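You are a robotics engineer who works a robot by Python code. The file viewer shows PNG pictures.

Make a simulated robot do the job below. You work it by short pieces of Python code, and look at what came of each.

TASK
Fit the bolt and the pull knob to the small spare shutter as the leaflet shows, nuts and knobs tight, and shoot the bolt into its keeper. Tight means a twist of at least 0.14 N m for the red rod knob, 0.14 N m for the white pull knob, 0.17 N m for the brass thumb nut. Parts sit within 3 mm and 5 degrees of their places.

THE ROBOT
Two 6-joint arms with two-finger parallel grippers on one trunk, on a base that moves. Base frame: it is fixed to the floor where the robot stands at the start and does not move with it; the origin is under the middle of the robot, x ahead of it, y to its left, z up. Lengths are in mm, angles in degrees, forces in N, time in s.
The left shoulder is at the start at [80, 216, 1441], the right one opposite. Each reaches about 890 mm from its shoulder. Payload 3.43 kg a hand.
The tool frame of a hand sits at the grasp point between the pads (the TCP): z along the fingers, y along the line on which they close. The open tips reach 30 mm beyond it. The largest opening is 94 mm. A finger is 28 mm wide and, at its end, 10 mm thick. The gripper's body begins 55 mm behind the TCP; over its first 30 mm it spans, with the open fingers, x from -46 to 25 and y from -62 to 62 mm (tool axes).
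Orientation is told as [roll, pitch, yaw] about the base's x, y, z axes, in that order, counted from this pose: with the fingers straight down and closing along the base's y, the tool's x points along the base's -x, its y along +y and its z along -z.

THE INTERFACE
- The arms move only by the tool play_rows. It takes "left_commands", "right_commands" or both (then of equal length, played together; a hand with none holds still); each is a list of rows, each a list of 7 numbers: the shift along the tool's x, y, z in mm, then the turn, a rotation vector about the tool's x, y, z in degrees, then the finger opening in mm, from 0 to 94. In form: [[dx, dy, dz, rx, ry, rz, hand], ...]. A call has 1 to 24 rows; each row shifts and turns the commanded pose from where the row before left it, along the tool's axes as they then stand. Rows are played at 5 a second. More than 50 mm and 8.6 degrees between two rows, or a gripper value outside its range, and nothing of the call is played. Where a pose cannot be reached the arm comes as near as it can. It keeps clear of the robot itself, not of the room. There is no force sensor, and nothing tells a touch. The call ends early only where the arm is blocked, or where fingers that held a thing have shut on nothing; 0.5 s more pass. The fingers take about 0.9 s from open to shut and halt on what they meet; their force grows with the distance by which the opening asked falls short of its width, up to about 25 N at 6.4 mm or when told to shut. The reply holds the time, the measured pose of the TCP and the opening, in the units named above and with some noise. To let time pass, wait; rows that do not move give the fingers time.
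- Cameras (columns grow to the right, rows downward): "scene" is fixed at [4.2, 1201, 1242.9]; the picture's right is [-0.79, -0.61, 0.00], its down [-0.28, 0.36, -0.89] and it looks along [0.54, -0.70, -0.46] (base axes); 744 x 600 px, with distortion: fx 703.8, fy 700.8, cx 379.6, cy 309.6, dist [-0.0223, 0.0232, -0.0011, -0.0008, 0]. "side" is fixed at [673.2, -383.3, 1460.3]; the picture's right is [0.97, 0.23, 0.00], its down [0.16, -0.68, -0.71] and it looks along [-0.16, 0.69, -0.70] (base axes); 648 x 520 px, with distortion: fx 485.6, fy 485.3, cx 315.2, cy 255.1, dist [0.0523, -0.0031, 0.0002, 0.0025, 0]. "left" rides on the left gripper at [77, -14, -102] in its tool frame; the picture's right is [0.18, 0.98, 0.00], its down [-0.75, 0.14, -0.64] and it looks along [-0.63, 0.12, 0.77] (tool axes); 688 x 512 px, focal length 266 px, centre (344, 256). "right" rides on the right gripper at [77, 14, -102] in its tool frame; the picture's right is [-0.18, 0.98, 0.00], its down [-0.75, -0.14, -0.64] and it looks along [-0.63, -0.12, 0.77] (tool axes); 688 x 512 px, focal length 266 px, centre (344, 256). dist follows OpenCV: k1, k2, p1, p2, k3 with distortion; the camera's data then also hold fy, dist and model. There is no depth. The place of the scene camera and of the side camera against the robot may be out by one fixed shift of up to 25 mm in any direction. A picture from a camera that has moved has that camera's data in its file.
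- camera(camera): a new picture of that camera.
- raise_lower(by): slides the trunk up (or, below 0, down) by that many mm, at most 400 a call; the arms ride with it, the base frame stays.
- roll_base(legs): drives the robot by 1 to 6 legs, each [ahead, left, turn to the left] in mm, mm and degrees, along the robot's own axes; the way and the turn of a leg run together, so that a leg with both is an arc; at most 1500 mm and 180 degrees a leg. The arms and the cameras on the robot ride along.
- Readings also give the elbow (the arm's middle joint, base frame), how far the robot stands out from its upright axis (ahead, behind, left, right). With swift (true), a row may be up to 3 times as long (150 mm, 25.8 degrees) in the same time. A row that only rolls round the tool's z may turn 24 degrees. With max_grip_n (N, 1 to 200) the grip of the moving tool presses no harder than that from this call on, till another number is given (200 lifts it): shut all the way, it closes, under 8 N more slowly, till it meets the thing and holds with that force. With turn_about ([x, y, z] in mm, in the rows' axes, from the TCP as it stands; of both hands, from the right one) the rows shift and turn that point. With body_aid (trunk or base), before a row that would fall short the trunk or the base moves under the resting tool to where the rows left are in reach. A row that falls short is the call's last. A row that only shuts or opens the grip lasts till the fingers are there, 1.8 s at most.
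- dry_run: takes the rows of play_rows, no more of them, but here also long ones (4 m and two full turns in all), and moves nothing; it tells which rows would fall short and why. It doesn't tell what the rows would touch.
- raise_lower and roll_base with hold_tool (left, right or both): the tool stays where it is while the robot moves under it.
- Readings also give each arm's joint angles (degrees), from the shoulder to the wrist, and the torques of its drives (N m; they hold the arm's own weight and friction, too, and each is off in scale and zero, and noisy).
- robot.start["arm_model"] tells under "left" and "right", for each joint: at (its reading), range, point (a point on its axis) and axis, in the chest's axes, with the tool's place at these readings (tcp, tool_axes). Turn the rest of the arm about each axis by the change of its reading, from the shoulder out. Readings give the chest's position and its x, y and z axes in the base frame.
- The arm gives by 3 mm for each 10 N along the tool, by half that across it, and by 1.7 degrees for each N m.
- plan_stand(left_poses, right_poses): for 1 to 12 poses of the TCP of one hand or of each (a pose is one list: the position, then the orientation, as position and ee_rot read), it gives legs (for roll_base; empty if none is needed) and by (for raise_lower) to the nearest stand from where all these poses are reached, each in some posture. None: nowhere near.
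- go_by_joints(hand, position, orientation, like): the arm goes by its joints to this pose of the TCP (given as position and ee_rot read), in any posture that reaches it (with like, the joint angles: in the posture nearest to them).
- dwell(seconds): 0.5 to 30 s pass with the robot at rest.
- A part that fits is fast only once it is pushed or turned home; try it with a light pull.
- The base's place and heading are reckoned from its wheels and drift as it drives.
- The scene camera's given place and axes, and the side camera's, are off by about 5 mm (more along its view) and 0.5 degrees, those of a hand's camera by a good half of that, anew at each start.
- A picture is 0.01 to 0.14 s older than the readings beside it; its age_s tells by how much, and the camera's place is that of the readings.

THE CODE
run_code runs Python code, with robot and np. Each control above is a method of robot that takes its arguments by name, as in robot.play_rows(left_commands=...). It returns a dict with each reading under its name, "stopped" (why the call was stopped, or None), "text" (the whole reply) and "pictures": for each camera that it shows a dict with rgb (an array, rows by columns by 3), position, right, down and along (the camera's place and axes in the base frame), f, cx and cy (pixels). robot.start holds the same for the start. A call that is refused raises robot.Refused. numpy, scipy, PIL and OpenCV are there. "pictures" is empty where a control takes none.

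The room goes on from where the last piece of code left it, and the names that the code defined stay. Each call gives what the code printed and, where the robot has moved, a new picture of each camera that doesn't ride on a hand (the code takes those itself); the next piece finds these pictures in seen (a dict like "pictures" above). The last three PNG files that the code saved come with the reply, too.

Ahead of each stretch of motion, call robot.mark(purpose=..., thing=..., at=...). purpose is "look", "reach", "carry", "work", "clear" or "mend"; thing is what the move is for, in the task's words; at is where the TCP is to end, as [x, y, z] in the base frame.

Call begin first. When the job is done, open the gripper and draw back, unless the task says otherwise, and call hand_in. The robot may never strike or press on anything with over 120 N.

Request:
begin()

```text
The code runs in /workdir/runs/start0.
time_s: 0.0
left_position: [497.8, 401.1, 1007.6]
left_ee_rot: [0.1, -0.2, -0.1]
left_finger_gap: 94.1
left_joint angles: [23.9, 19.0, 0.0, 96.4, 0.0, -115.2, -23.9]
left_joint torques: [0.27, 11.36, -0.24, 4.37, -0.01, 0.0, -0.02]
left_elbow: [220.9, 279.7, 1109.1]
right_position: [443.9, -125.2, 934.5]
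right_ee_rot: [0.0, 0.1, -0.1]
right_finger_gap: 94.1
right_joint angles: [-14.0, 3.6, 0.0, 103.6, 0.0, -107.1, 14.1]
right_joint torques: [-0.48, 8.77, -0.65, 7.14, 0.15, 0.02, -0.03]
right_elbow: [138.0, -201.5, 1081.7]
trunk travel left (down, up): [-772.0, 68.0]
robot x, y, heading: [1.5, 2.6, -0.0]
stands out: [549.0, 332.0, 463.0, 304.0]
chest position: [0.7, 0.7, 1440.5]
chest axes: [[1.0, 0.0, -0.0002], [0.0, 1.0, -0.0001], [0.0002, 0.0001, 1.0]]
at 0 s; pictures: scene, side
```

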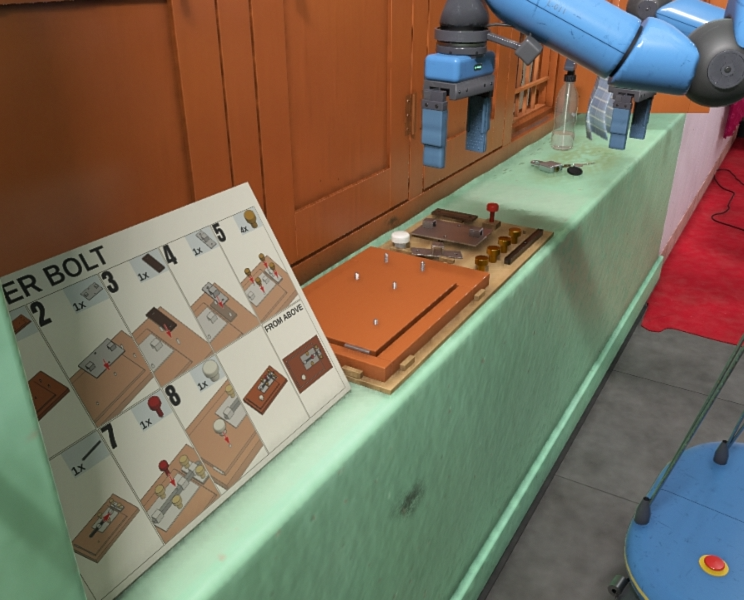

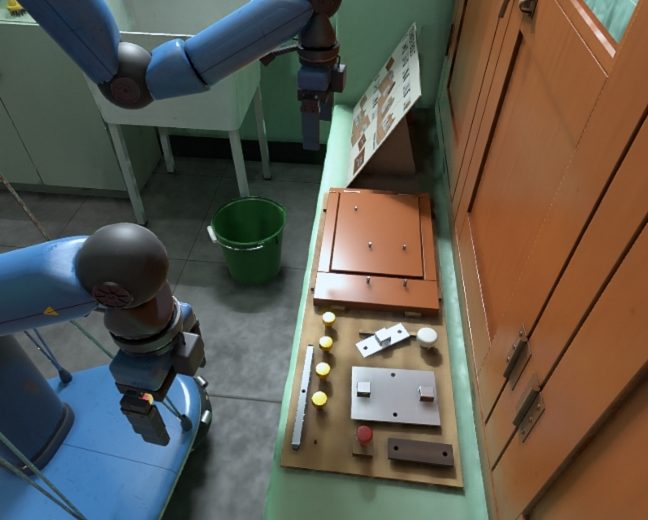

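```python
from PIL import Image
import cv2, os, json
print(robot.start.keys())
print(robot.start['arm_model'])
P={}
for c in ['scene','side','left','right']:
    r=robot.camera(camera=c); P[c]=r['pictures'][c]
    print(c,{k:v for k,v in P[c].items() if k!='rgb'})
def save(img,name,box=None,s=1):
    im=Image.fromarray(np.asarray(img).astype(np.uint8))
    if box: im=im.crop(box)
    if s!=1: im=im.resize((int(im.width*s),int(im.height*s)),Image.BICUBIC)
    im.save(name)
save(P['left']['rgb'],'l.png',s=1.5);save(P['right']['rgb'],'r.png',s=1.5)
save(P['scene']['rgb'],'leaf.png',(0,170,360,600),3)
```

```text
dict_keys(['stopped', 'text', 'time_s', 'left_position', 'left_ee_rot', 'left_finger_gap', 'left_joint angles', 'left_joint torques', 'left_elbow', 'right_position', 'right_ee_rot', 'right_finger_gap', 'right_joint angles', 'right_joint torques', 'right_elbow', 'trunk travel left (down, up)', 'robot x, y, heading', 'stands out', 'chest position', 'chest axes', 'pictures', 'arm_model'])
{'left': {'at': [23.92, 18.96, 0.0, 96.38, 0.0, -115.17, -23.92], 'range': [[-107.0, 107.0], [-66.0, 124.0], [0.0, 0.0], [2.0, 147.0], [-164.0, 164.0], [-115.0, 115.0], [-172.0, 172.0]], 'point': [[79.7, 215.5, 102.1], [79.7, 215.5, 0.2], [112.0, 229.9, -102.6], [219.4, 277.5, -330.5], [317.9, 321.2, -320.4], [496.2, 400.3, -228.0], [496.4, 400.4, -298.0]], 'axis': [[-0.0002, -0.0001, 1.0], [0.4054, -0.9141, 0.0], [0.0, 0.0, 0.0], [0.4054, -0.9141, 0.0], [-0.8261, -0.3664, -0.4282], [0.4054, -0.9141, 0.0], [-0.0029, -0.0013, 1.0]], 'slides': [False, False, False, False, False, False, False], 'tcp': [496.8, 400.5, -433.0], 'tool_axes': [[-1.0, 0.0, -0.0029], [0.0, 1.0, 0.0013], [0.0029, 0.0013, -1.0]]}, 'right': {'at': [-14.02, 3.62, 0.0, 103.56, 0.0, -107.14, 14.13], 'range': [[-107.0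, 107.0], [-66.0, 124.0], [0.0, 0.0], [2.0, 147.0], [-164.0, 164.0], [-115.0, 115.0], [-172.0, 172.0]], 'point': [[79.7, -215.7, 102.1], [79.7, -215.7, 0.2], [86.4, -214.0, -108.3], [137.8, -201.2, -359.2], [242.6, -175.0, -364.5], [442.8, -125.1, -300.6], [442.8, -125.1, -370.6]], 'axis': [[0.0002, 0.0001, -1.0], [0.2422, -0.9702, 0.0], [0.0, 0.0, 0.0], [0.2422, -0.9702, 0.0], [0.9269, 0.2314, 0.2956], [0.2422, -0.9702, 0.0], [0.0008, 0.0002, -1.0]], 'slides': [False, False, False, False, False, False, False], 'tcp': [442.9, -125.0, -505.6], 'tool_axes': [[-1.0, 0.0021, -0.0008], [0.002, 1.0, 0.0002], [0.0008, 0.0002, -1.0]]}}
scene {'position': array([   4.2, 1201. , 1242.9]), 'right': array([-0.792 , -0.6105,  0.    ]), 'down': array([-0.2813,  0.3649, -0.8876]), 'along': array([ 0.5418, -0.703 , -0.4607]), 'f': 703.8, 'cx': 379.6, 'cy': 309.6, 'fy': 700.8, 'dist': array([-0.0223,  0.0232, -0.0011, -0.0008,  0.    ]), 'model': 'radial', 'age_s': 0.023}
side {'position': array([ 673.2, -383.3, 1460.3]), 'right': array([0.9729, 0.2311, 0.    ]), 'down': array([ 0.1625, -0.684 , -0.7111]), 'along': array([-0.1643,  0.6919, -0.7031]), 'f': 485.6, 'cx': 315.2, 'cy': 255.1, 'fy': 485.3, 'dist': array([ 0.0523, -0.0031,  0.0002,  0.0025,  0.    ]), 'model': 'radial', 'age_s': 0.026}
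left {'position': array([ 420. ,  385.3, 1107.5]), 'right': array([-1.845e-01,  9.828e-01,  3.000e-04]), 'down': array([0.7518, 0.141 , 0.6441]), 'along': array([ 0.633 ,  0.1191, -0.7649]), 'f': 266.4, 'cx': 344.0, 'cy': 256.0, 'age_s': 0.031}
right {'position': array([ 365. , -110.3, 1037.8]), 'right': array([1.858e-01, 9.826e-01, 6.000e-04]), 'down': array([ 0.752 , -0.1426,  0.6435]), 'along': array([ 0.6324, -0.1192, -0.7655]), 'f': 266.4, 'cx': 344.0, 'cy': 256.0, 'age_s': 0.037}
at 0 s; pictures: l.png, r.png, leaf.png
```

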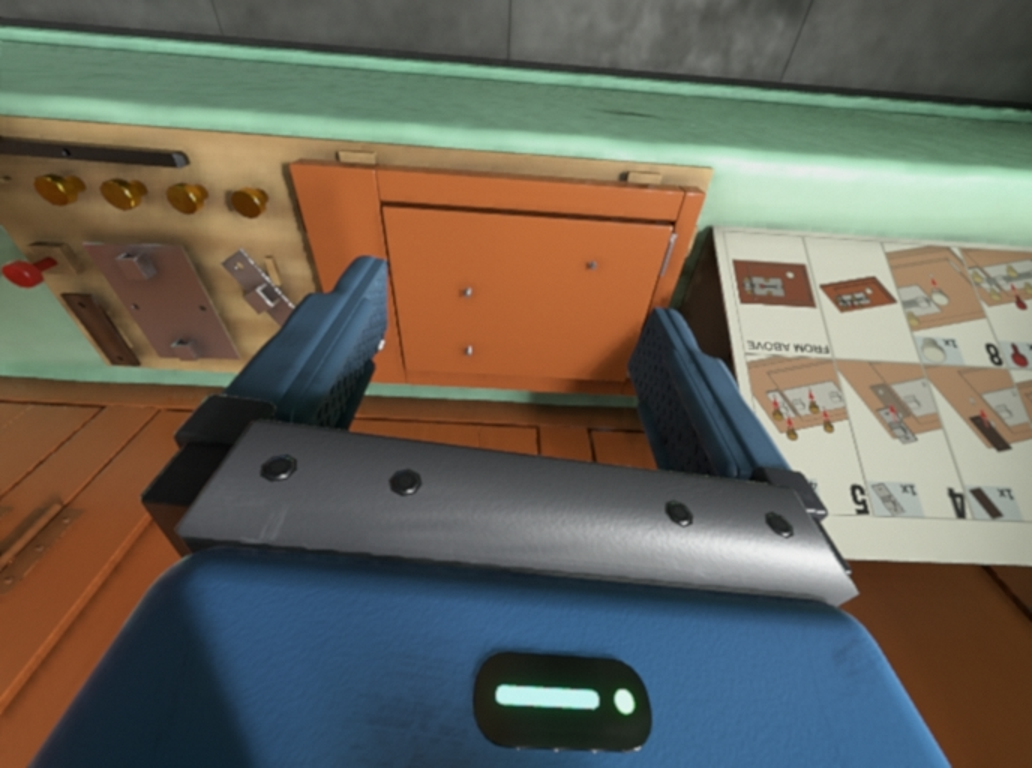

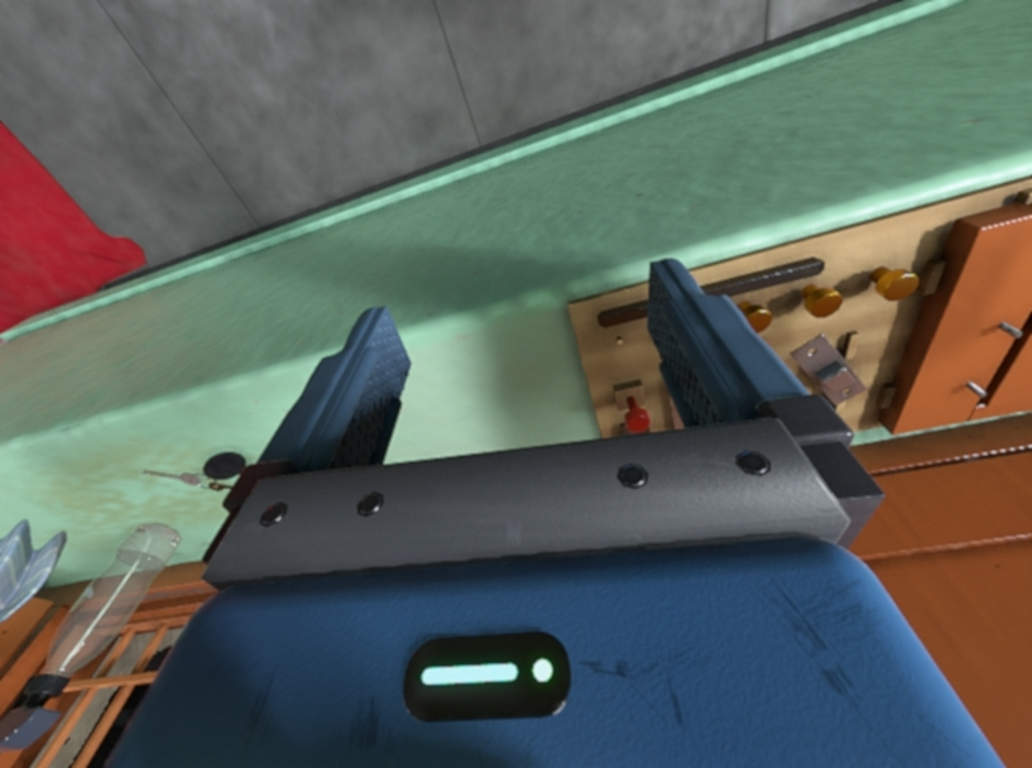

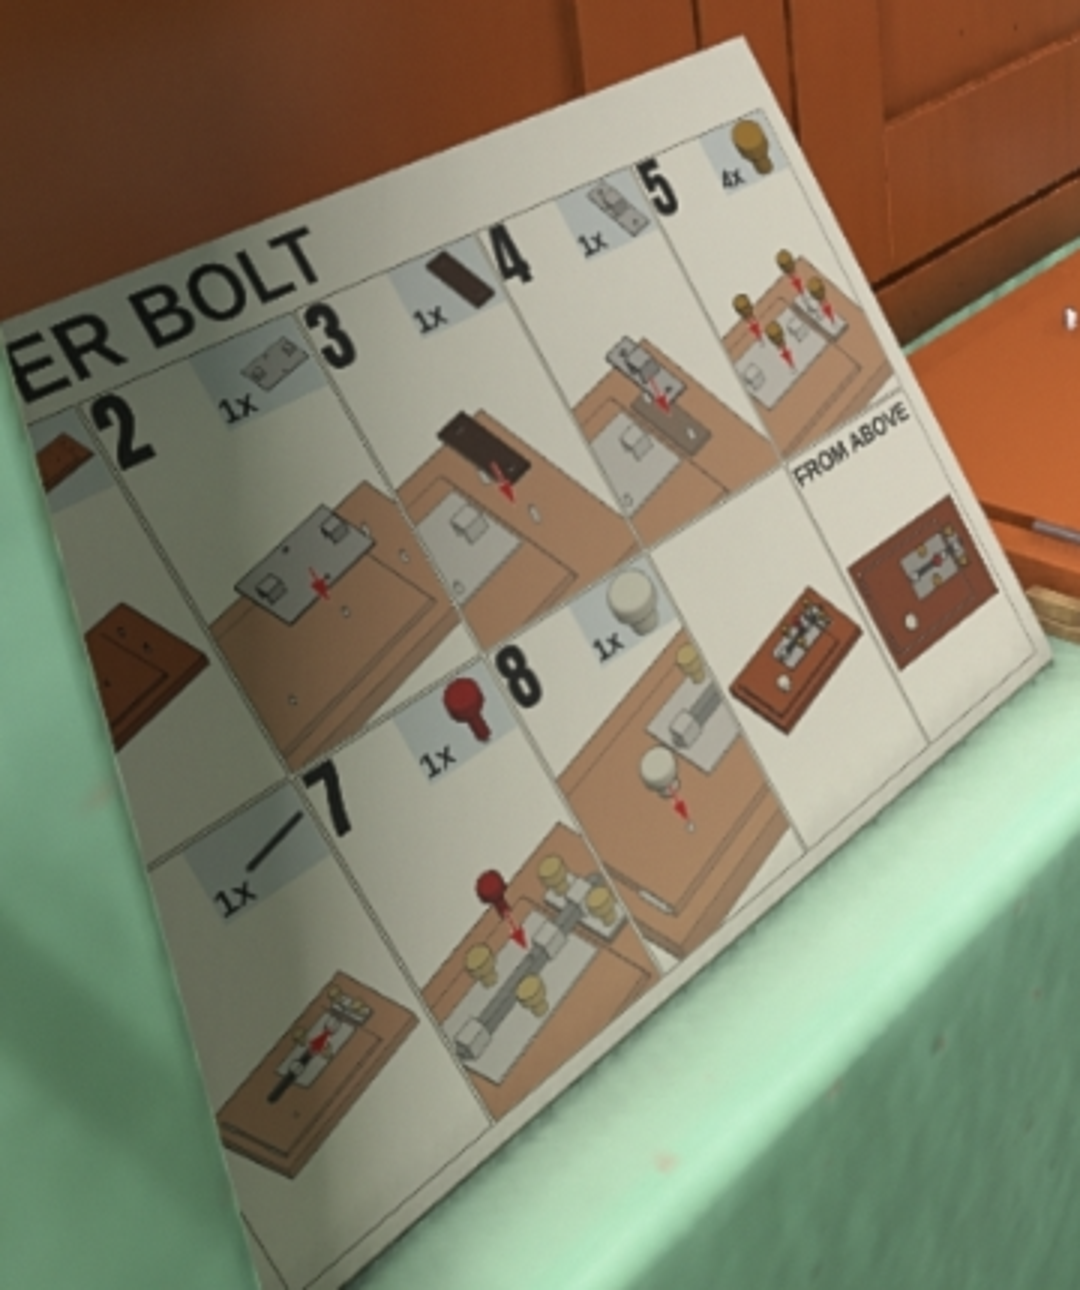

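```python
def grab(c,n=6):
    ims=[]
    for i in range(n):
        r=robot.camera(camera=c); p=r['pictures'][c]; ims.append(p['rgb'].astype(np.float32))
    p=dict(p); p['rgb']=np.mean(ims,0); p['r']={k:v for k,v in r.items() if k not in('pictures','text')}
    return p
A={c:grab(c,10) for c in ['scene','side','left','right']}
print(A['left']['r'])
def save(img,name,box=None,s=1,g=1.0):
    a=np.asarray(img).astype(np.float32)
    if box: a=a[box[1]:box[3],box[0]:box[2]]
    if s!=1: a=cv2.resize(a,None,fx=s,fy=s,interpolation=cv2.INTER_CUBIC)
    a=255*(np.clip(a,0,255)/255)**g
    Image.fromarray(a.astype(np.uint8)).save(name)
save(A['side']['rgb'],'a.png',(270,290,480,500),5)
save(A['side']['rgb'],'b.png',(290,170,460,330),6)
save(A['scene']['rgb'],'c.png',(300,190,560,400),5)
```

```text
{'stopped': None, 'taken': ''}
at 0 s; pictures: a.png, b.png, c.png
```

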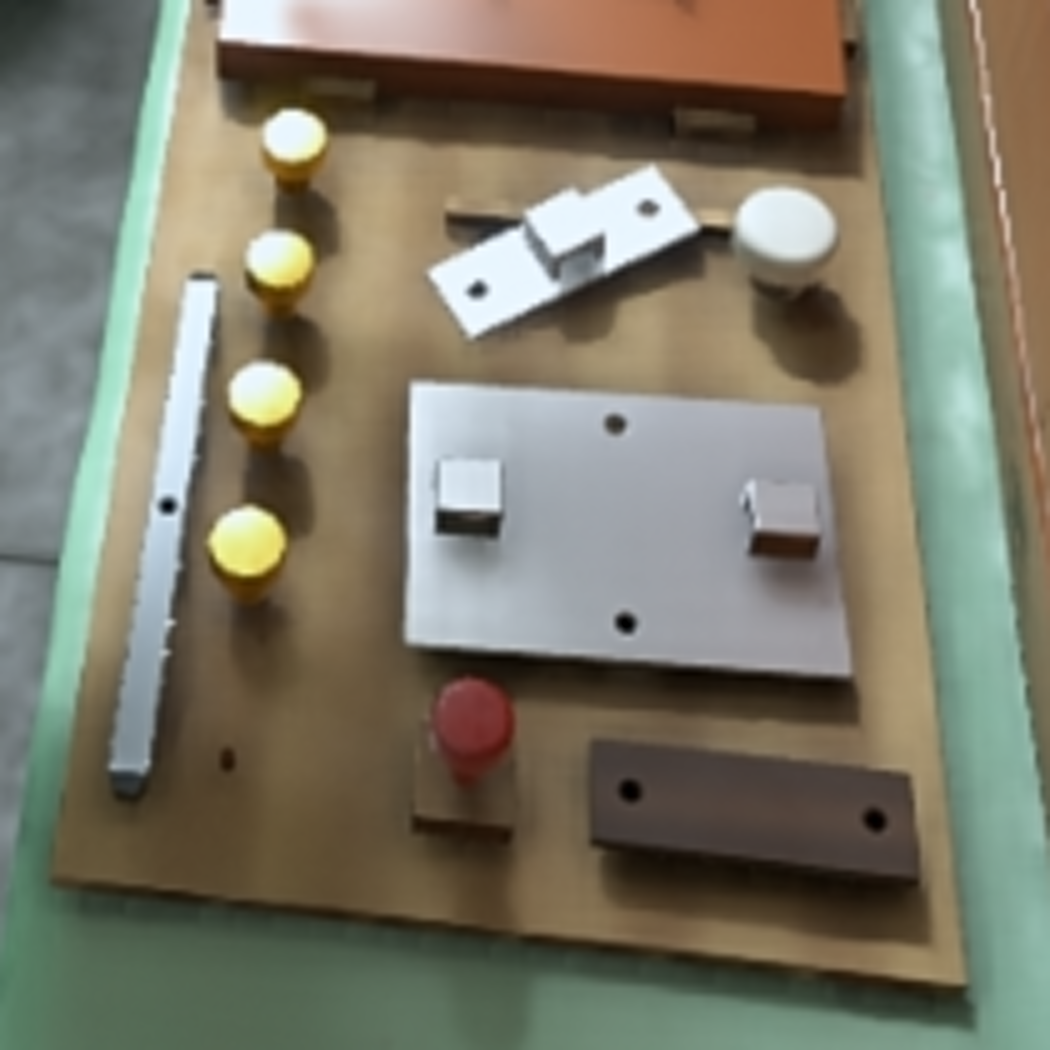

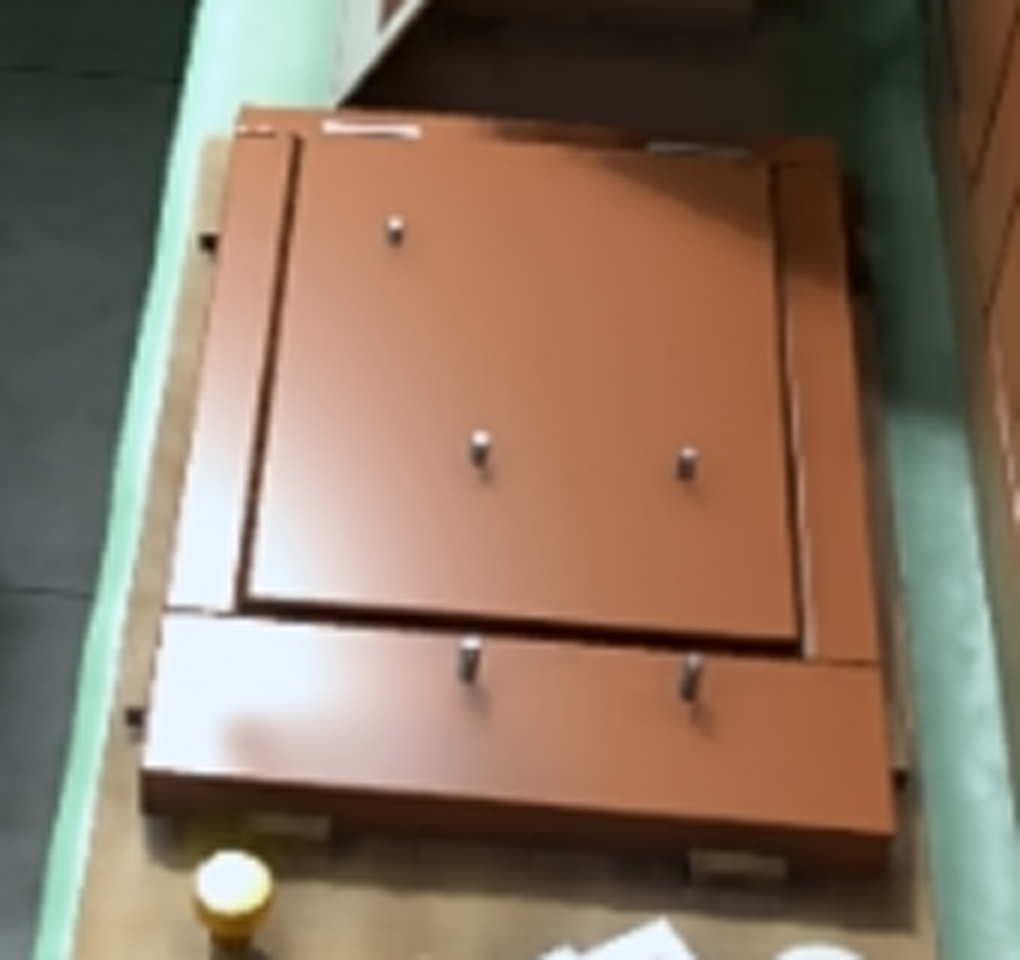

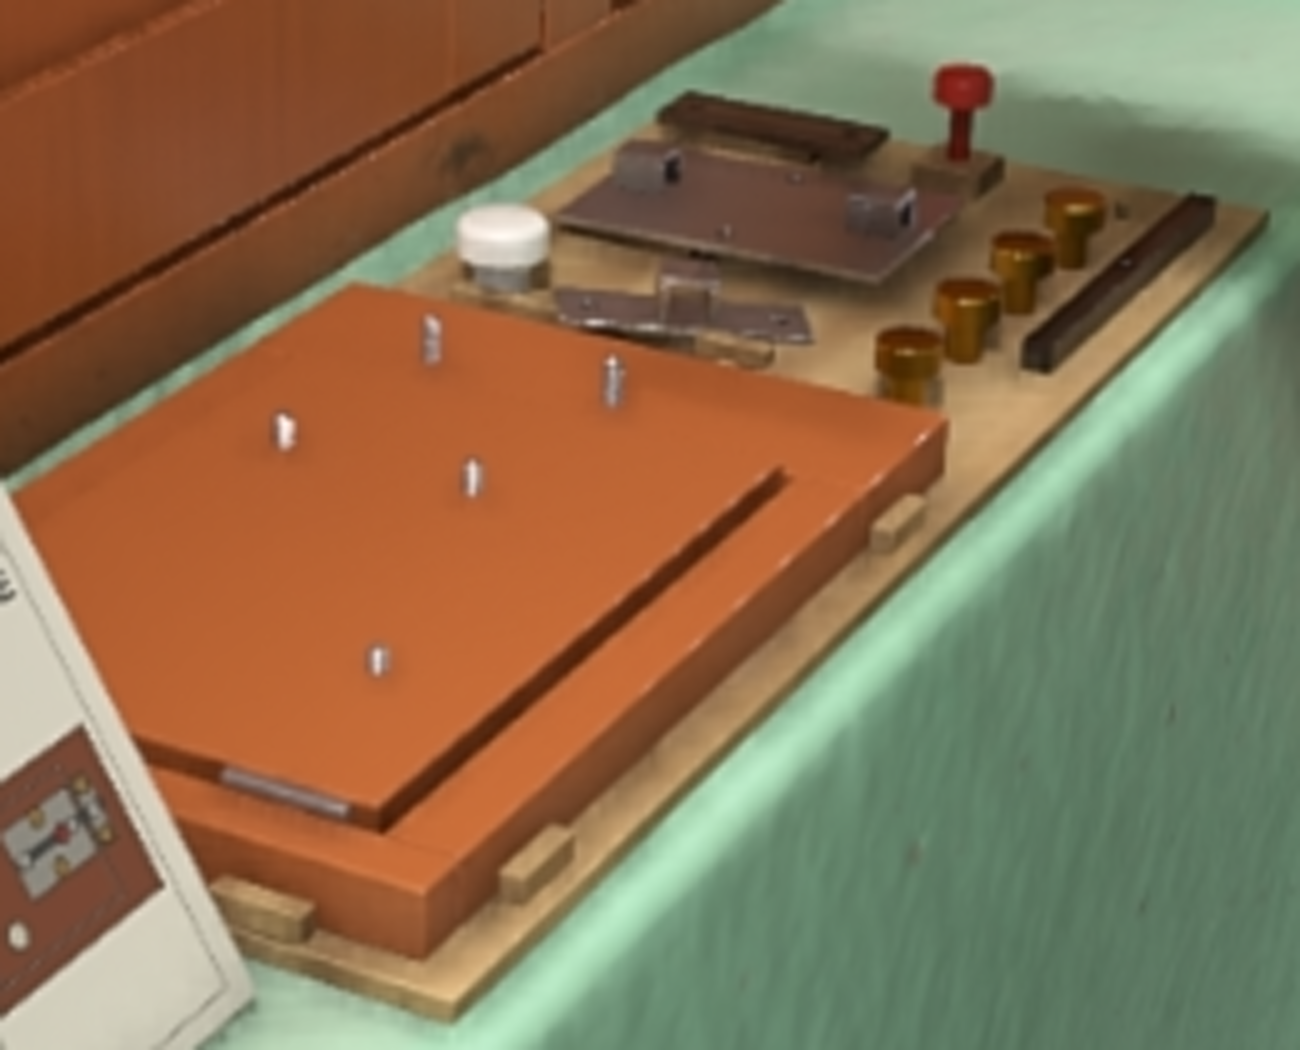

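```python
# rectify leaflet
src=np.float32([[82/3,402/3+170],[762/3,108/3+170],[1035/3,655/3+170],[495/3,1122/3+170]])
dst=np.float32([[400,100],[2000,100],[2000,1300],[400,1300]])
H=cv2.getPerspectiveTransform(src,dst)
W=cv2.warpPerspective(A['scene']['rgb'],H,(2100,1400),flags=cv2.INTER_CUBIC)
save(W*1.5,'a.png',(0,50,1250,720),1.3)
save(W*1.4,'b.png',(1150,50,2100,1350),1)
save(W*1.5,'c.png',(0,680,1250,1350),1.3)
```

```text
at 0 s; pictures: a.png, b.png, c.png
```

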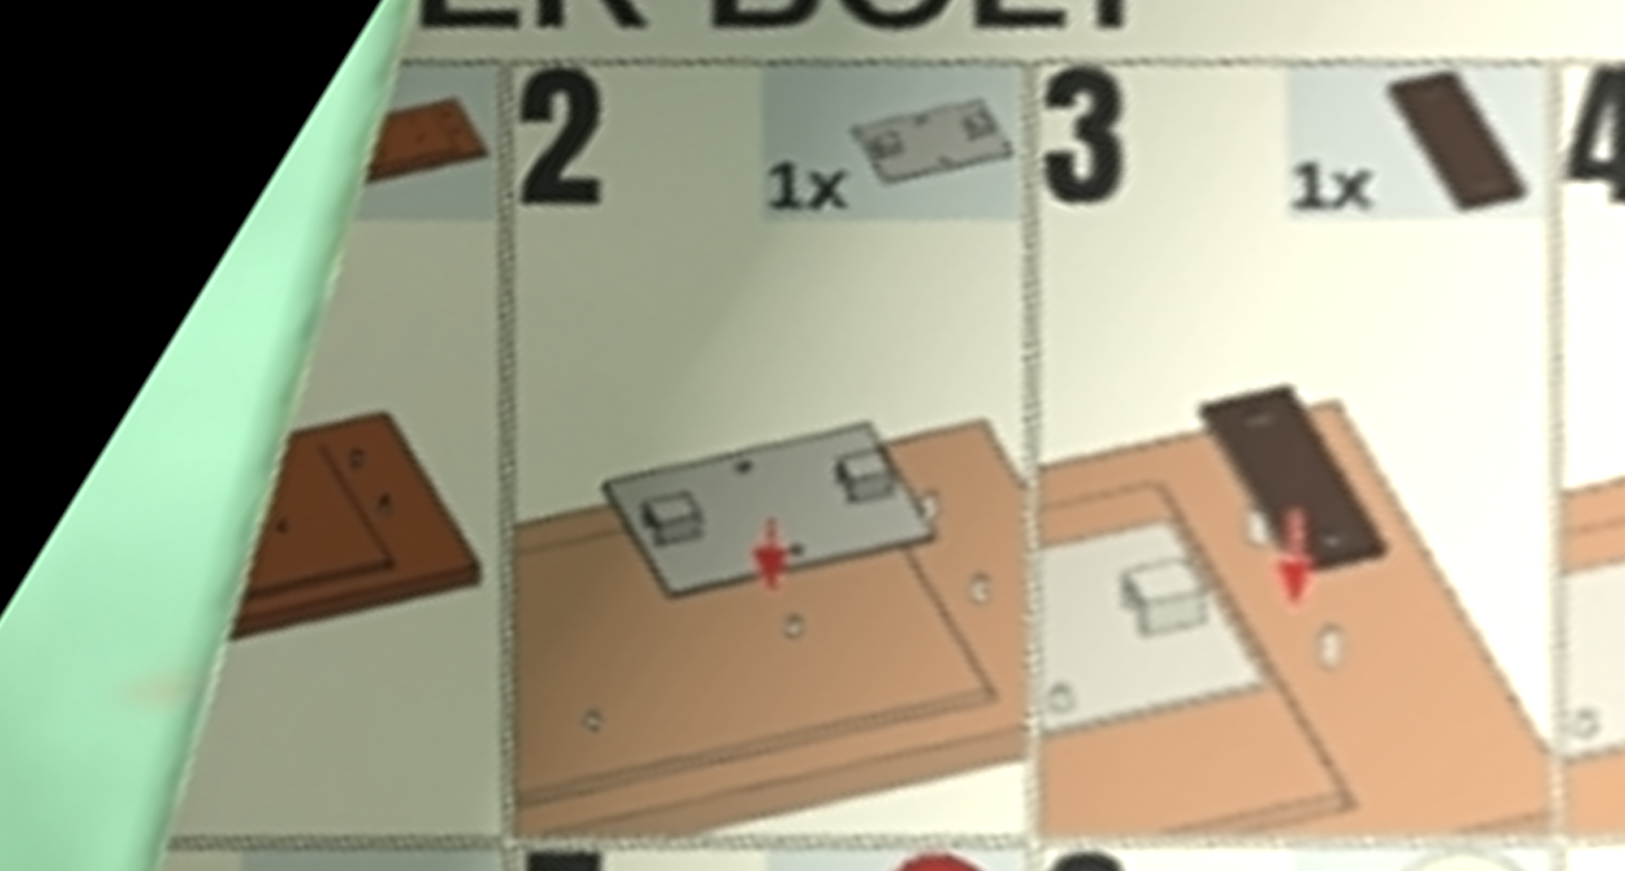

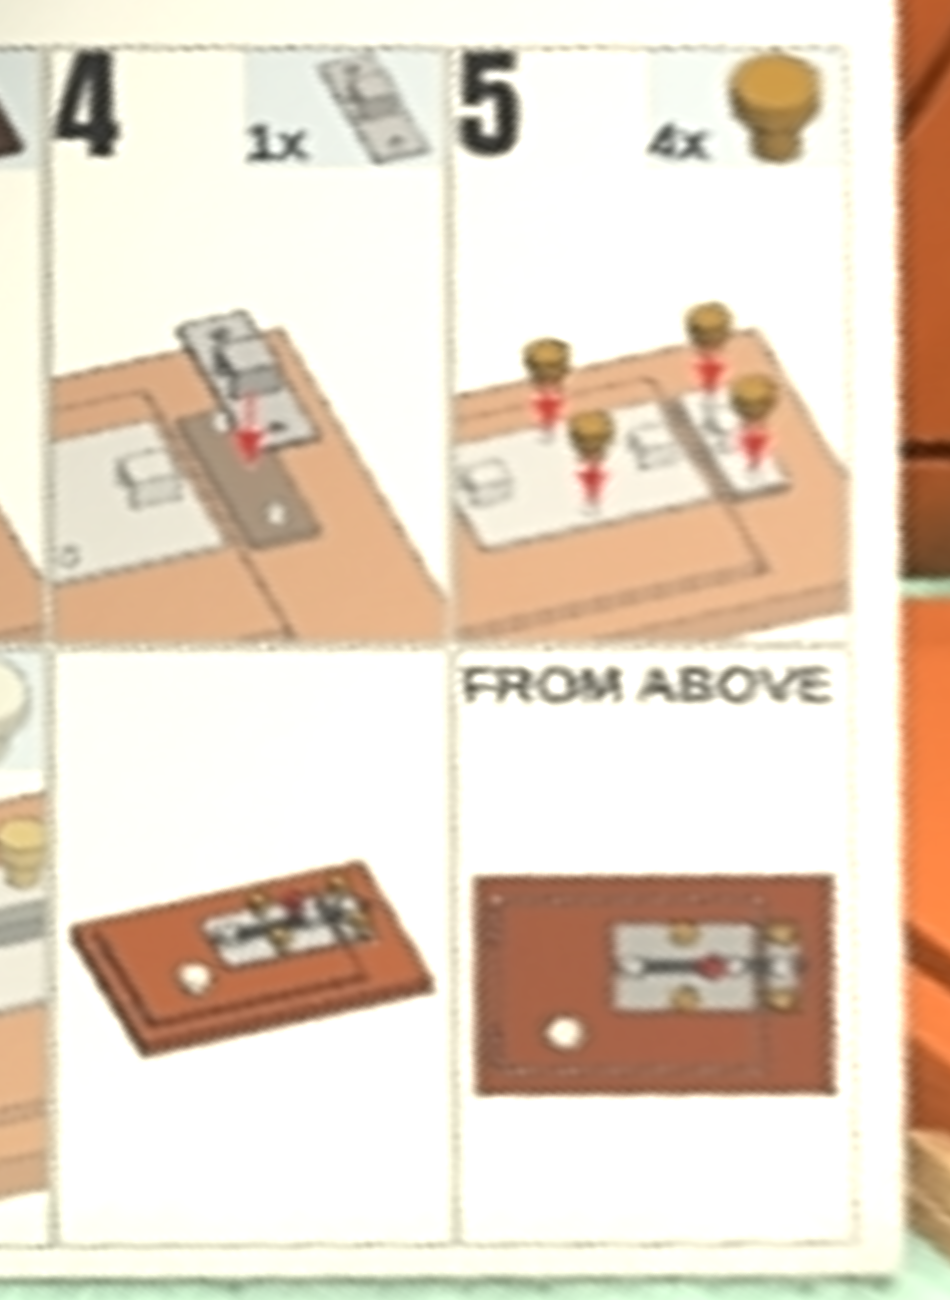

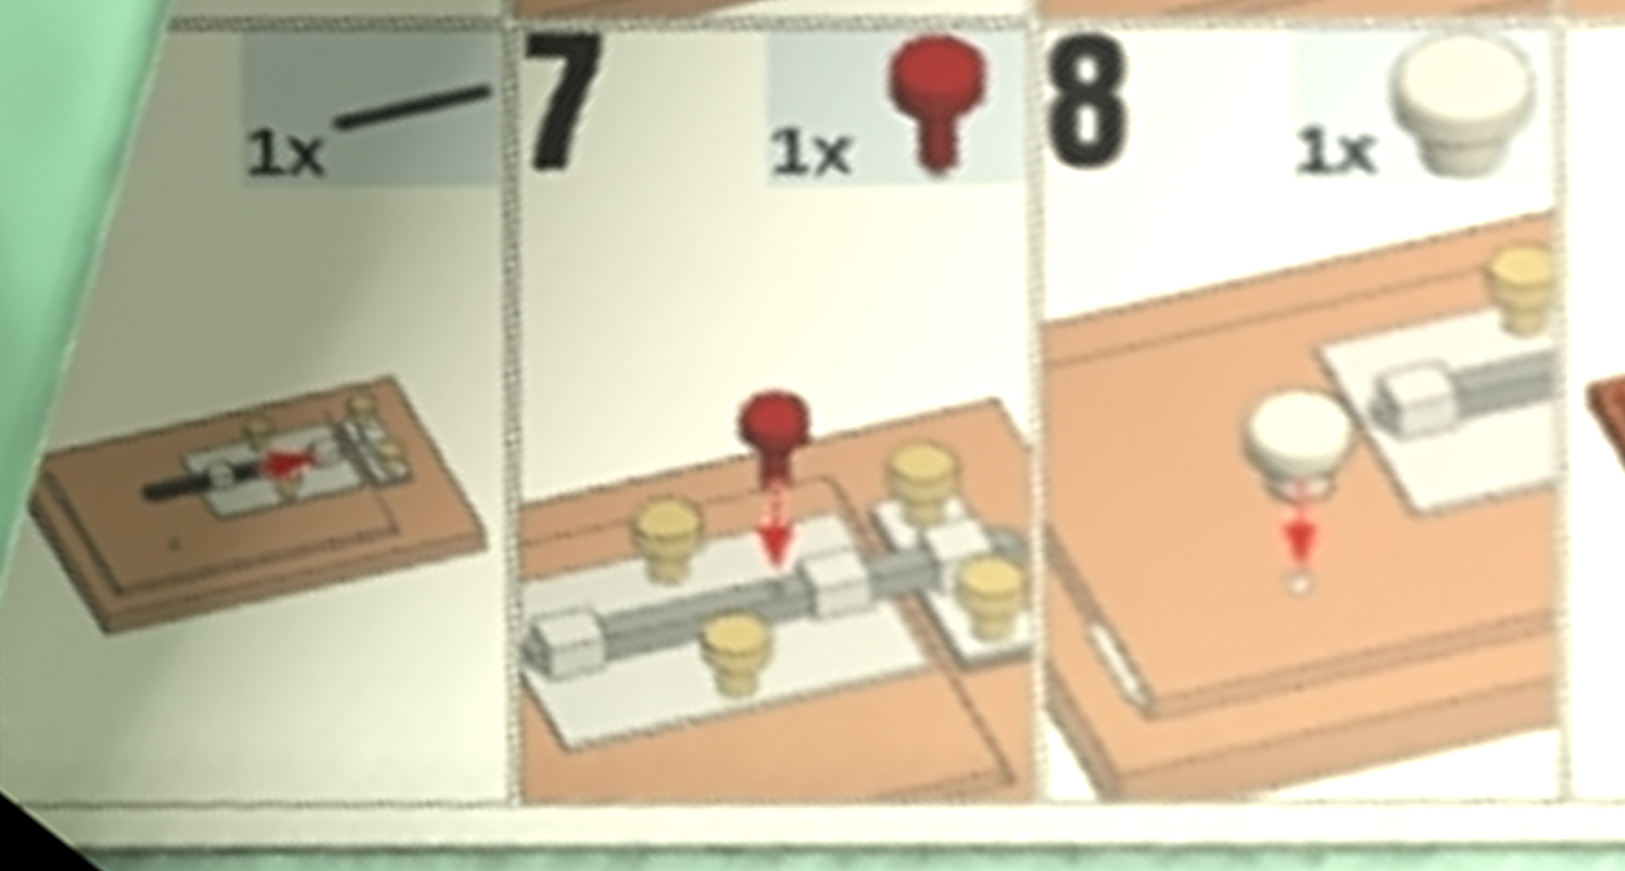

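```python
save(A['left']['rgb'],'a.png',(0,70,220,260),6,0.8)
save(A['left']['rgb'],'b.png',(180,80,490,280),4.5,0.9)
save(A['right']['rgb'],'c.png',(370,110,688,310),4.5,0.8)
```

```text
at 0 s; pictures: a.png, b.png, c.png
```

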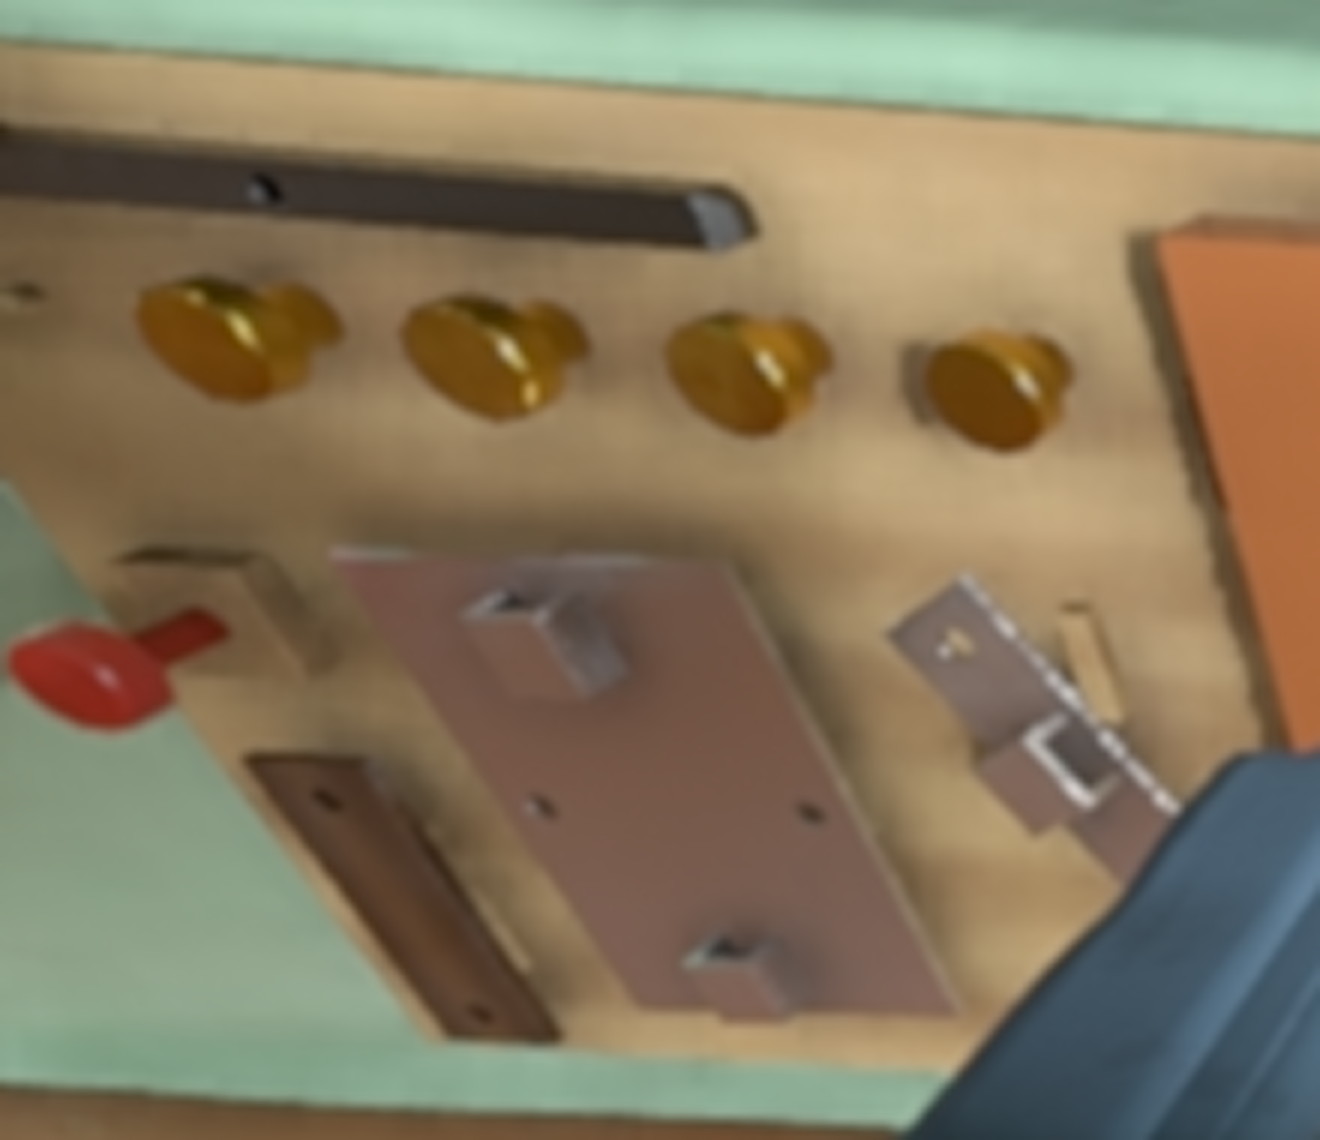

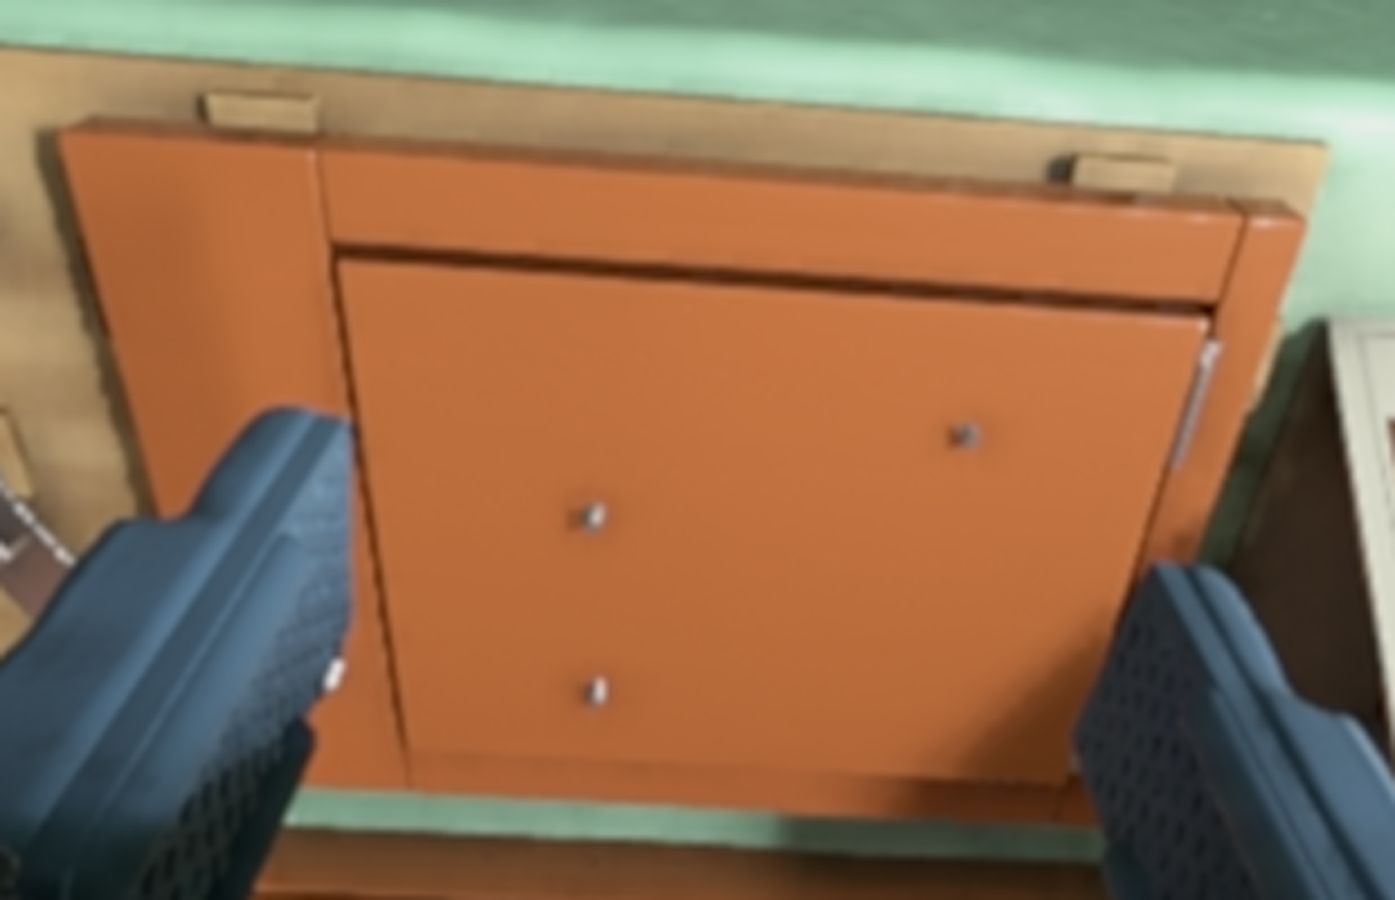

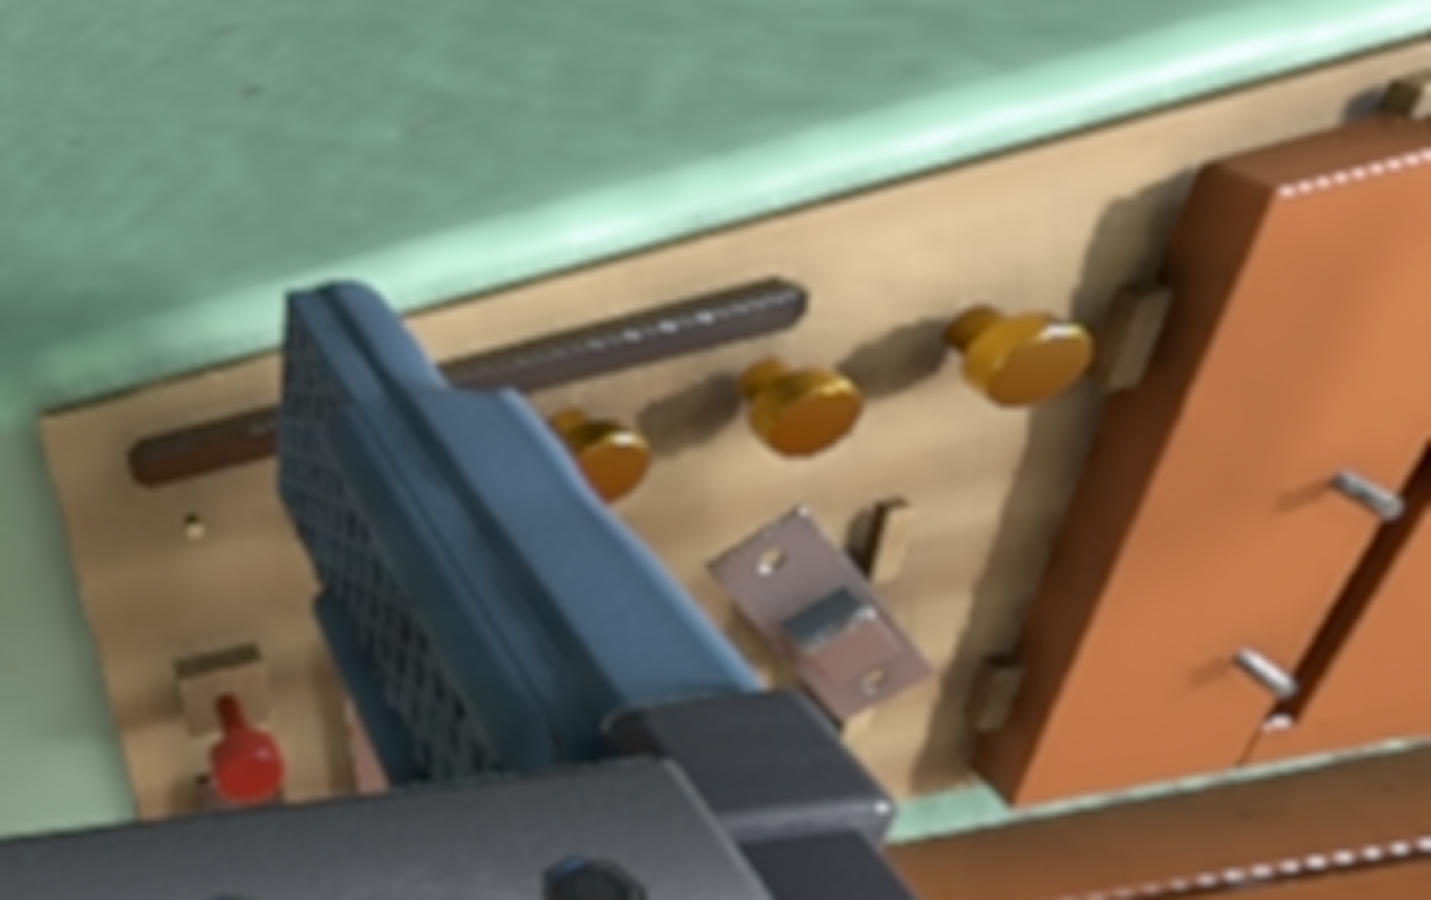

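```python
from scipy.spatial.transform import Rotation as Rot
from scipy.optimize import least_squares
np.set_printoptions(precision=2,suppress=True,linewidth=160)
def camR(p):
    M=np.array([p['right'],p['down'],p['along']]).T
    u,s,vt=np.linalg.svd(M); return u@vt
def proj_raw(p,X,R,t):
    Xc=(np.atleast_2d(X)-t)@R
    x=Xc[:,0]/Xc[:,2]; y=Xc[:,1]/Xc[:,2]
    if 'dist' in p:
        k1,k2,p1,p2,k3=p['dist']; r2=x*x+y*y; k=1+k1*r2+k2*r2*r2+k3*r2**3
        x,y=x*k+2*p1*x*y+p2*(r2+2*x*x), y*k+p1*(r2+2*y*y)+2*p2*x*y
    return np.stack([p['f']*x+p['cx'],p.get('fy',p['f'])*y+p['cy']],1)
def grab(c,n=6):
    ps=[robot.camera(camera=c)['pictures'][c] for i in range(n)]
    p=dict(ps[-1]); p['rgb']=np.mean([q['rgb'].astype(np.float32) for q in ps],0)
    for k in ['position','right','down','along']: p[k]=np.mean([q[k] for q in ps],0)
    p['sd']=np.std([q['position'] for q in ps],0)
    p['cam']=c
    return p
V={}
for c in ['scene','side','left','right']:
    V[c+'0']=grab(c,12); print(c,V[c+'0']['position'],V[c+'0']['sd'])
OBS=[]
def add(v,box,s,d):
    for k,(X,Y) in d.items(): OBS.append((v,k,np.array([box[0]+(X+.5)/s-.5,box[1]+(Y+.5)/s-.5])))
add('side0',(270,290),5,dict(pNP=(412,381),pFP=(820,407),pFM=(852,677),pNM=(405,643),phP=(615,424),phM=(626,622),
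 kNP=(427,273),kFP=(655,165),kFM=(701,228),kNM=(472,339),khN=(477,289),khF=(648,208),chN=(630,790),chF=(875,820),cNP=(591,740),cFP=(912,772),cNM=(592,840),cFM=(920,875),
 n1=(294,137),n2=(279,258),n3=(265,394),n4=(247,541),red=(473,714),white=(786,224),rh=(168,505),tNM=(52,882)))
add('side0',(290,170),6,dict(fNM=(141,768),fFM=(895,833),fNP=(243,106),lNM=(247,596),lFM=(800,638),lNP=(301,137),lFP=(770,163),sW=(395,221),sPN=(480,437),sPF=(687,453),sKN=(470,641),sKF=(692,657)))
add('scene0',(300,190),5,dict(fNM=(948,420),fFM=(350,283),fNP=(425,893),lNM=(780,465),lNP=(380,808),sKF=(432,317),sKN=(612,356),sPF=(285,415),sPN=(472,461),sW=(378,648),
 bKF=(433,362),bKN=(613,406),pFP=(553,218),pNP=(877,278),phP=(726,231),phM=(797,177),n1=(908,338),n2=(966,290),n3=(1022,242),n4=(1075,198),red=(964,72),white=(503,220),rh=(1127,262),tNM=(1268,212),tNP=(452,1003),khF=(590,302),khN=(785,322),kNP=(812,342),kNM=(805,306),kFM=(560,290),kFP=(556,320),
 cFM=(690,91),cFP=(657,112),cNM=(889,129)))
add('left0',(0,70),6,dict(rh=(263,188),n4=(205,347),n3=(468,365),n2=(725,382),n1=(985,398),pNM=(333,553),pNP=(725,567),pFP=(958,1013),pFM=(640,1005),phM=(541,806),phP=(810,812),kNM=(888,635),kNP=(965,577),khN=(955,643),chN=(327,799),chF=(479,1014),cNM=(248,760),cNP=(365,763),red=(72,685)))
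add('left0',(180,80),4.5,dict(fNM=(62,135),fNP=(1305,220),lNM=(338,260),lNP=(1208,320),lFM=(410,750),lFP=(1065,783),sPN=(596,520),sPF=(599,698),sW=(966,437),tNP=(1328,146)))
add('right0',(370,110),4.5,dict(tNM=(42,415),n1=(1040,368),n2=(812,422),kNM=(708,567),kNP=(802,510),kFP=(933,672),khN=(769,560),khF=(875,681),red=(247,772),fNM=(1278,190),fFM=(1013,806),sKN=(1398,510),sKF=(1292,688),bKN=(1340,480),bKF=(1240,657)))
CAMS=['scene','side','left','right']
CORR={c:np.zeros(6) for c in CAMS}  # in the camera's own axes: shift, rotvec(deg)
def pose(p,corr=None):
    c=(corr or CORR)[p['cam']]; R=camR(p)
    return R@Rot.from_rotvec(np.radians(c[3:])).as_matrix(), p['position']+R@c[:3]
def proj(p,X,corr=None):
    R,t=pose(p,corr); return proj_raw(p,X,R,t)
def ray(p,uv):
    R,t=pose(p)
    K=np.array([[p['f'],0,p['cx']],[0,p.get('fy',p['f']),p['cy']],[0,0,1]])
    xy=cv2.undistortPoints(np.array(uv,float).reshape(1,1,2),K,np.array(p.get('dist',np.zeros(5)))).ravel()
    d=R@np.array([xy[0],xy[1],1]); return t,d/np.linalg.norm(d)
def onz(p,uv,z):
    t,d=ray(p,uv); return t+d*(z-t[2])/d[2]
def tri(l):
    M=np.zeros((3,3));b=np.zeros(3)
    for p,uv in l:
        t,d=ray(p,uv); Q=np.eye(3)-np.outer(d,d); M+=Q;b+=Q@t
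    return np.linalg.solve(M,b)
PT={}
def BA(extra=None,verbose=True):
    names=sorted({k for v,k,u in OBS if len({o[0] for o in OBS if o[1]==k})>=2})
    x0=np.concatenate([CORR[c] for c in CAMS]+[tri([(V[v],u) for v,kk,u in OBS if kk==k]) for k in names])
    idx={k:i for i,k in enumerate(names)}
    byv={}
    for v,k,u in OBS:
        if k in idx: byv.setdefault(v,[]).append((idx[k],u))
    def f(x,det=False):
        corr={c:x[6*i:6*i+6] for i,c in enumerate(CAMS)}; X=x[24:].reshape(-1,3); r=[];D=[]
        for v,l in byv.items():
            e=proj(V[v],X[[i for i,u in l]],corr)-np.array([u for i,u in l]); r.append(e.ravel()/0.5)
            D+=[(v,names[i],ee) for (i,u),ee in zip(l,e)]
        if det: return D
        for c in CAMS:
            r.append(corr[c]/(np.array([15,15,15,.5,.5,.5]) if c in('scene','side') else np.array([2,2,2,.3,.3,.3])))
        if extra: r.append(np.array(extra({k:X[i] for k,i in idx.items()})))
        return np.concatenate(r)
    s=least_squares(f,x0,loss='soft_l1',f_scale=2)
    for i,c in enumerate(CAMS): CORR[c]=s.x[6*i:6*i+6]; print(c,CORR[c])
    for k in names: PT[k]=s.x[24:].reshape(-1,3)[idx[k]]
    if verbose:
        for k in names: print(k,PT[k])
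    D=f(s.x,True); print('rms',np.sqrt(np.mean([e@e for v,k,e in D])),[(v,k,e) for v,k,e in D if np.linalg.norm(e)>1.1])
def ex(X):
    r=[]
    for g in (['fNM','fFM','fNP','bKN','bKF'],['lNM','lNP','lFM','lFP'],['n1','n2','n3','n4'],['tNM','tNP']):
        z=np.array([X[k][2] for k in g]); r+=list((z-z.mean())/0.4)
    return r
BA(ex)
```

```text
scene [   4.2 1201.  1242.9] [0. 0. 0.]
side [ 673.2 -383.3 1460.3] [0. 0. 0.]
left [ 420.   385.3 1107.5] [0. 0. 0.]
right [ 365.  -110.3 1037.8] [0. 0. 0.]
scene [-5.73 11.42 14.89  0.14  0.36 -0.11]
side [ 2.96 12.55 13.1   0.4  -0.09  0.18]
left [ 0.45  0.31 -0.06 -0.05 -0.17 -0.02]
right [-0.51  0.04 -0.4  -0.14 -0.05 -0.58]
bKF [695.58 282.59 731.51]
bKN [624.67 274.72 731.54]
cFM [800.11 -43.7  721.62]
cFP [797.13 -13.04 721.15]
cNM [707.14 -55.58 720.78]
cNP [702.95 -25.52 720.44]
chF [787.11 -30.71 722.36]
chN [715.77 -39.12 722.26]
fFM [764.14 240.79 731.12]
fNM [529.04 211.63 731.19]
fNP [486.05 565.33 731.31]
kFM [717.34 174.21 719.25]
kFP [699.6  199.15 718.83]
kNM [644.49 115.31 710.84]
kNP [625.07 139.18 710.45]
khF [698.79 178.93 720.06]
khN [642.81 133.41 712.52]
lFM [729.05 311.06 737.3 ]
lFP [697.84 569.01 737.18]
lNM [547.45 288.78 737.15]
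lNP [515.87 546.26 737.28]
n1 [568.21 169.53 735.94]
n2 [575.07 114.33 735.87]
n3 [581.74  60.14 735.9 ]
n4 [587.96   5.89 736.  ]
pFM [778.8   14.4  718.59]
pFP [764.03 109.16 718.49]
pNM [642.48  -7.03 718.71]
pNP [628.15  87.26 719.02]
phM [708.84  15.22 720.15]
phP [697.6   86.37 719.98]
red [667.13 -44.59 757.26]
rh [557.21  20.48 721.41]
sKF [694.76 283.69 749.16]
sKN [624.39 274.52 749.66]
sPF [682.78 380.69 749.01]
sPN [611.87 372.33 749.25]
sW [562.77 484.94 745.9 ]
tNM [551.73 -98.43 706.73]
tNP [470.05 573.74 706.86]
white [746.33 169.05 738.53]
rms 0.389168507621347 []
at 0 s; pictures: none, as the robot has not moved
```

```python
def uvb(box,s,X,Y): return np.array([box[0]+(X+.5)/s-.5,box[1]+(Y+.5)/s-.5])
S=V['side0']
def ax(a): a=np.radians(a); return np.array([np.cos(a),np.sin(a),0]),np.array([-np.sin(a),np.cos(a),0])
u9,v9=ax(9); pc=(PT['phM']+PT['phP'])/2
for q in [(437,459),(502,460),(502,510),(436,508),(752,480),(815,482),(820,532),(755,530)]:
    X=onz(S,uvb((270,290),5,*q),733); print(q,X,(X-pc)@u9,(X-pc)@v9)
for q in [(203,275),(128,780),(168,505)]:
    print('rod',onz(S,uvb((270,290),5,*q),719))
for q in [(452,240),(470,380),(492,510)]: print('wall foot',onz(S,q,700))
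for q in [(318,200),(292,360),(265,515)]: print('edge',onz(S,q,695))
save(S['rgb'],'a.png',(345,315,445,430),11)
save(V['scene0']['rgb'],'b.png',(385,195,520,275),10,0.8)
save(V['scene0']['rgb'],'c.png',(405,0,560,180),7,0.7)
```

```text
(437, 459) [641.74  50.89 733.  ] -60.705650701669946 9.709169092398026
(502, 460) [662.55  55.48 733.  ] -39.4364165323899 10.988586278697214
(502, 510) [665.23  37.46 733.  ] -39.601343065454074 -7.233736794109324
(436, 508) [644.4   33.21 733.  ] -60.83963442304022 -8.171885975870303
(752, 480) [742.58  67.23 733.  ] 41.44650588853254 10.077068595497844
(815, 482) [762.42  71.31 733.  ] 61.684007323123474 11.001373809379222
(820, 532) [764.96  53.58 733.  ] 61.423039727234226 -6.906159817240261
(755, 530) [744.84  49.4  733.  ] 40.8889069042358 -7.891433528723744
rod [547.14 113.41 719.  ]
rod [568.33 -69.75 719.  ]
rod [557.45  22.08 719.  ]
wall foot [786.35 474.92 700.  ]
wall foot [827.62 119.2  700.  ]
wall foot [856.93 -84.14 700.  ]
edge [458.85 556.14 695.  ]
edge [518.83  90.02 695.  ]
edge [ 548.7 -164.2  695. ]
at 0 s; pictures: a.png, b.png, c.png
```

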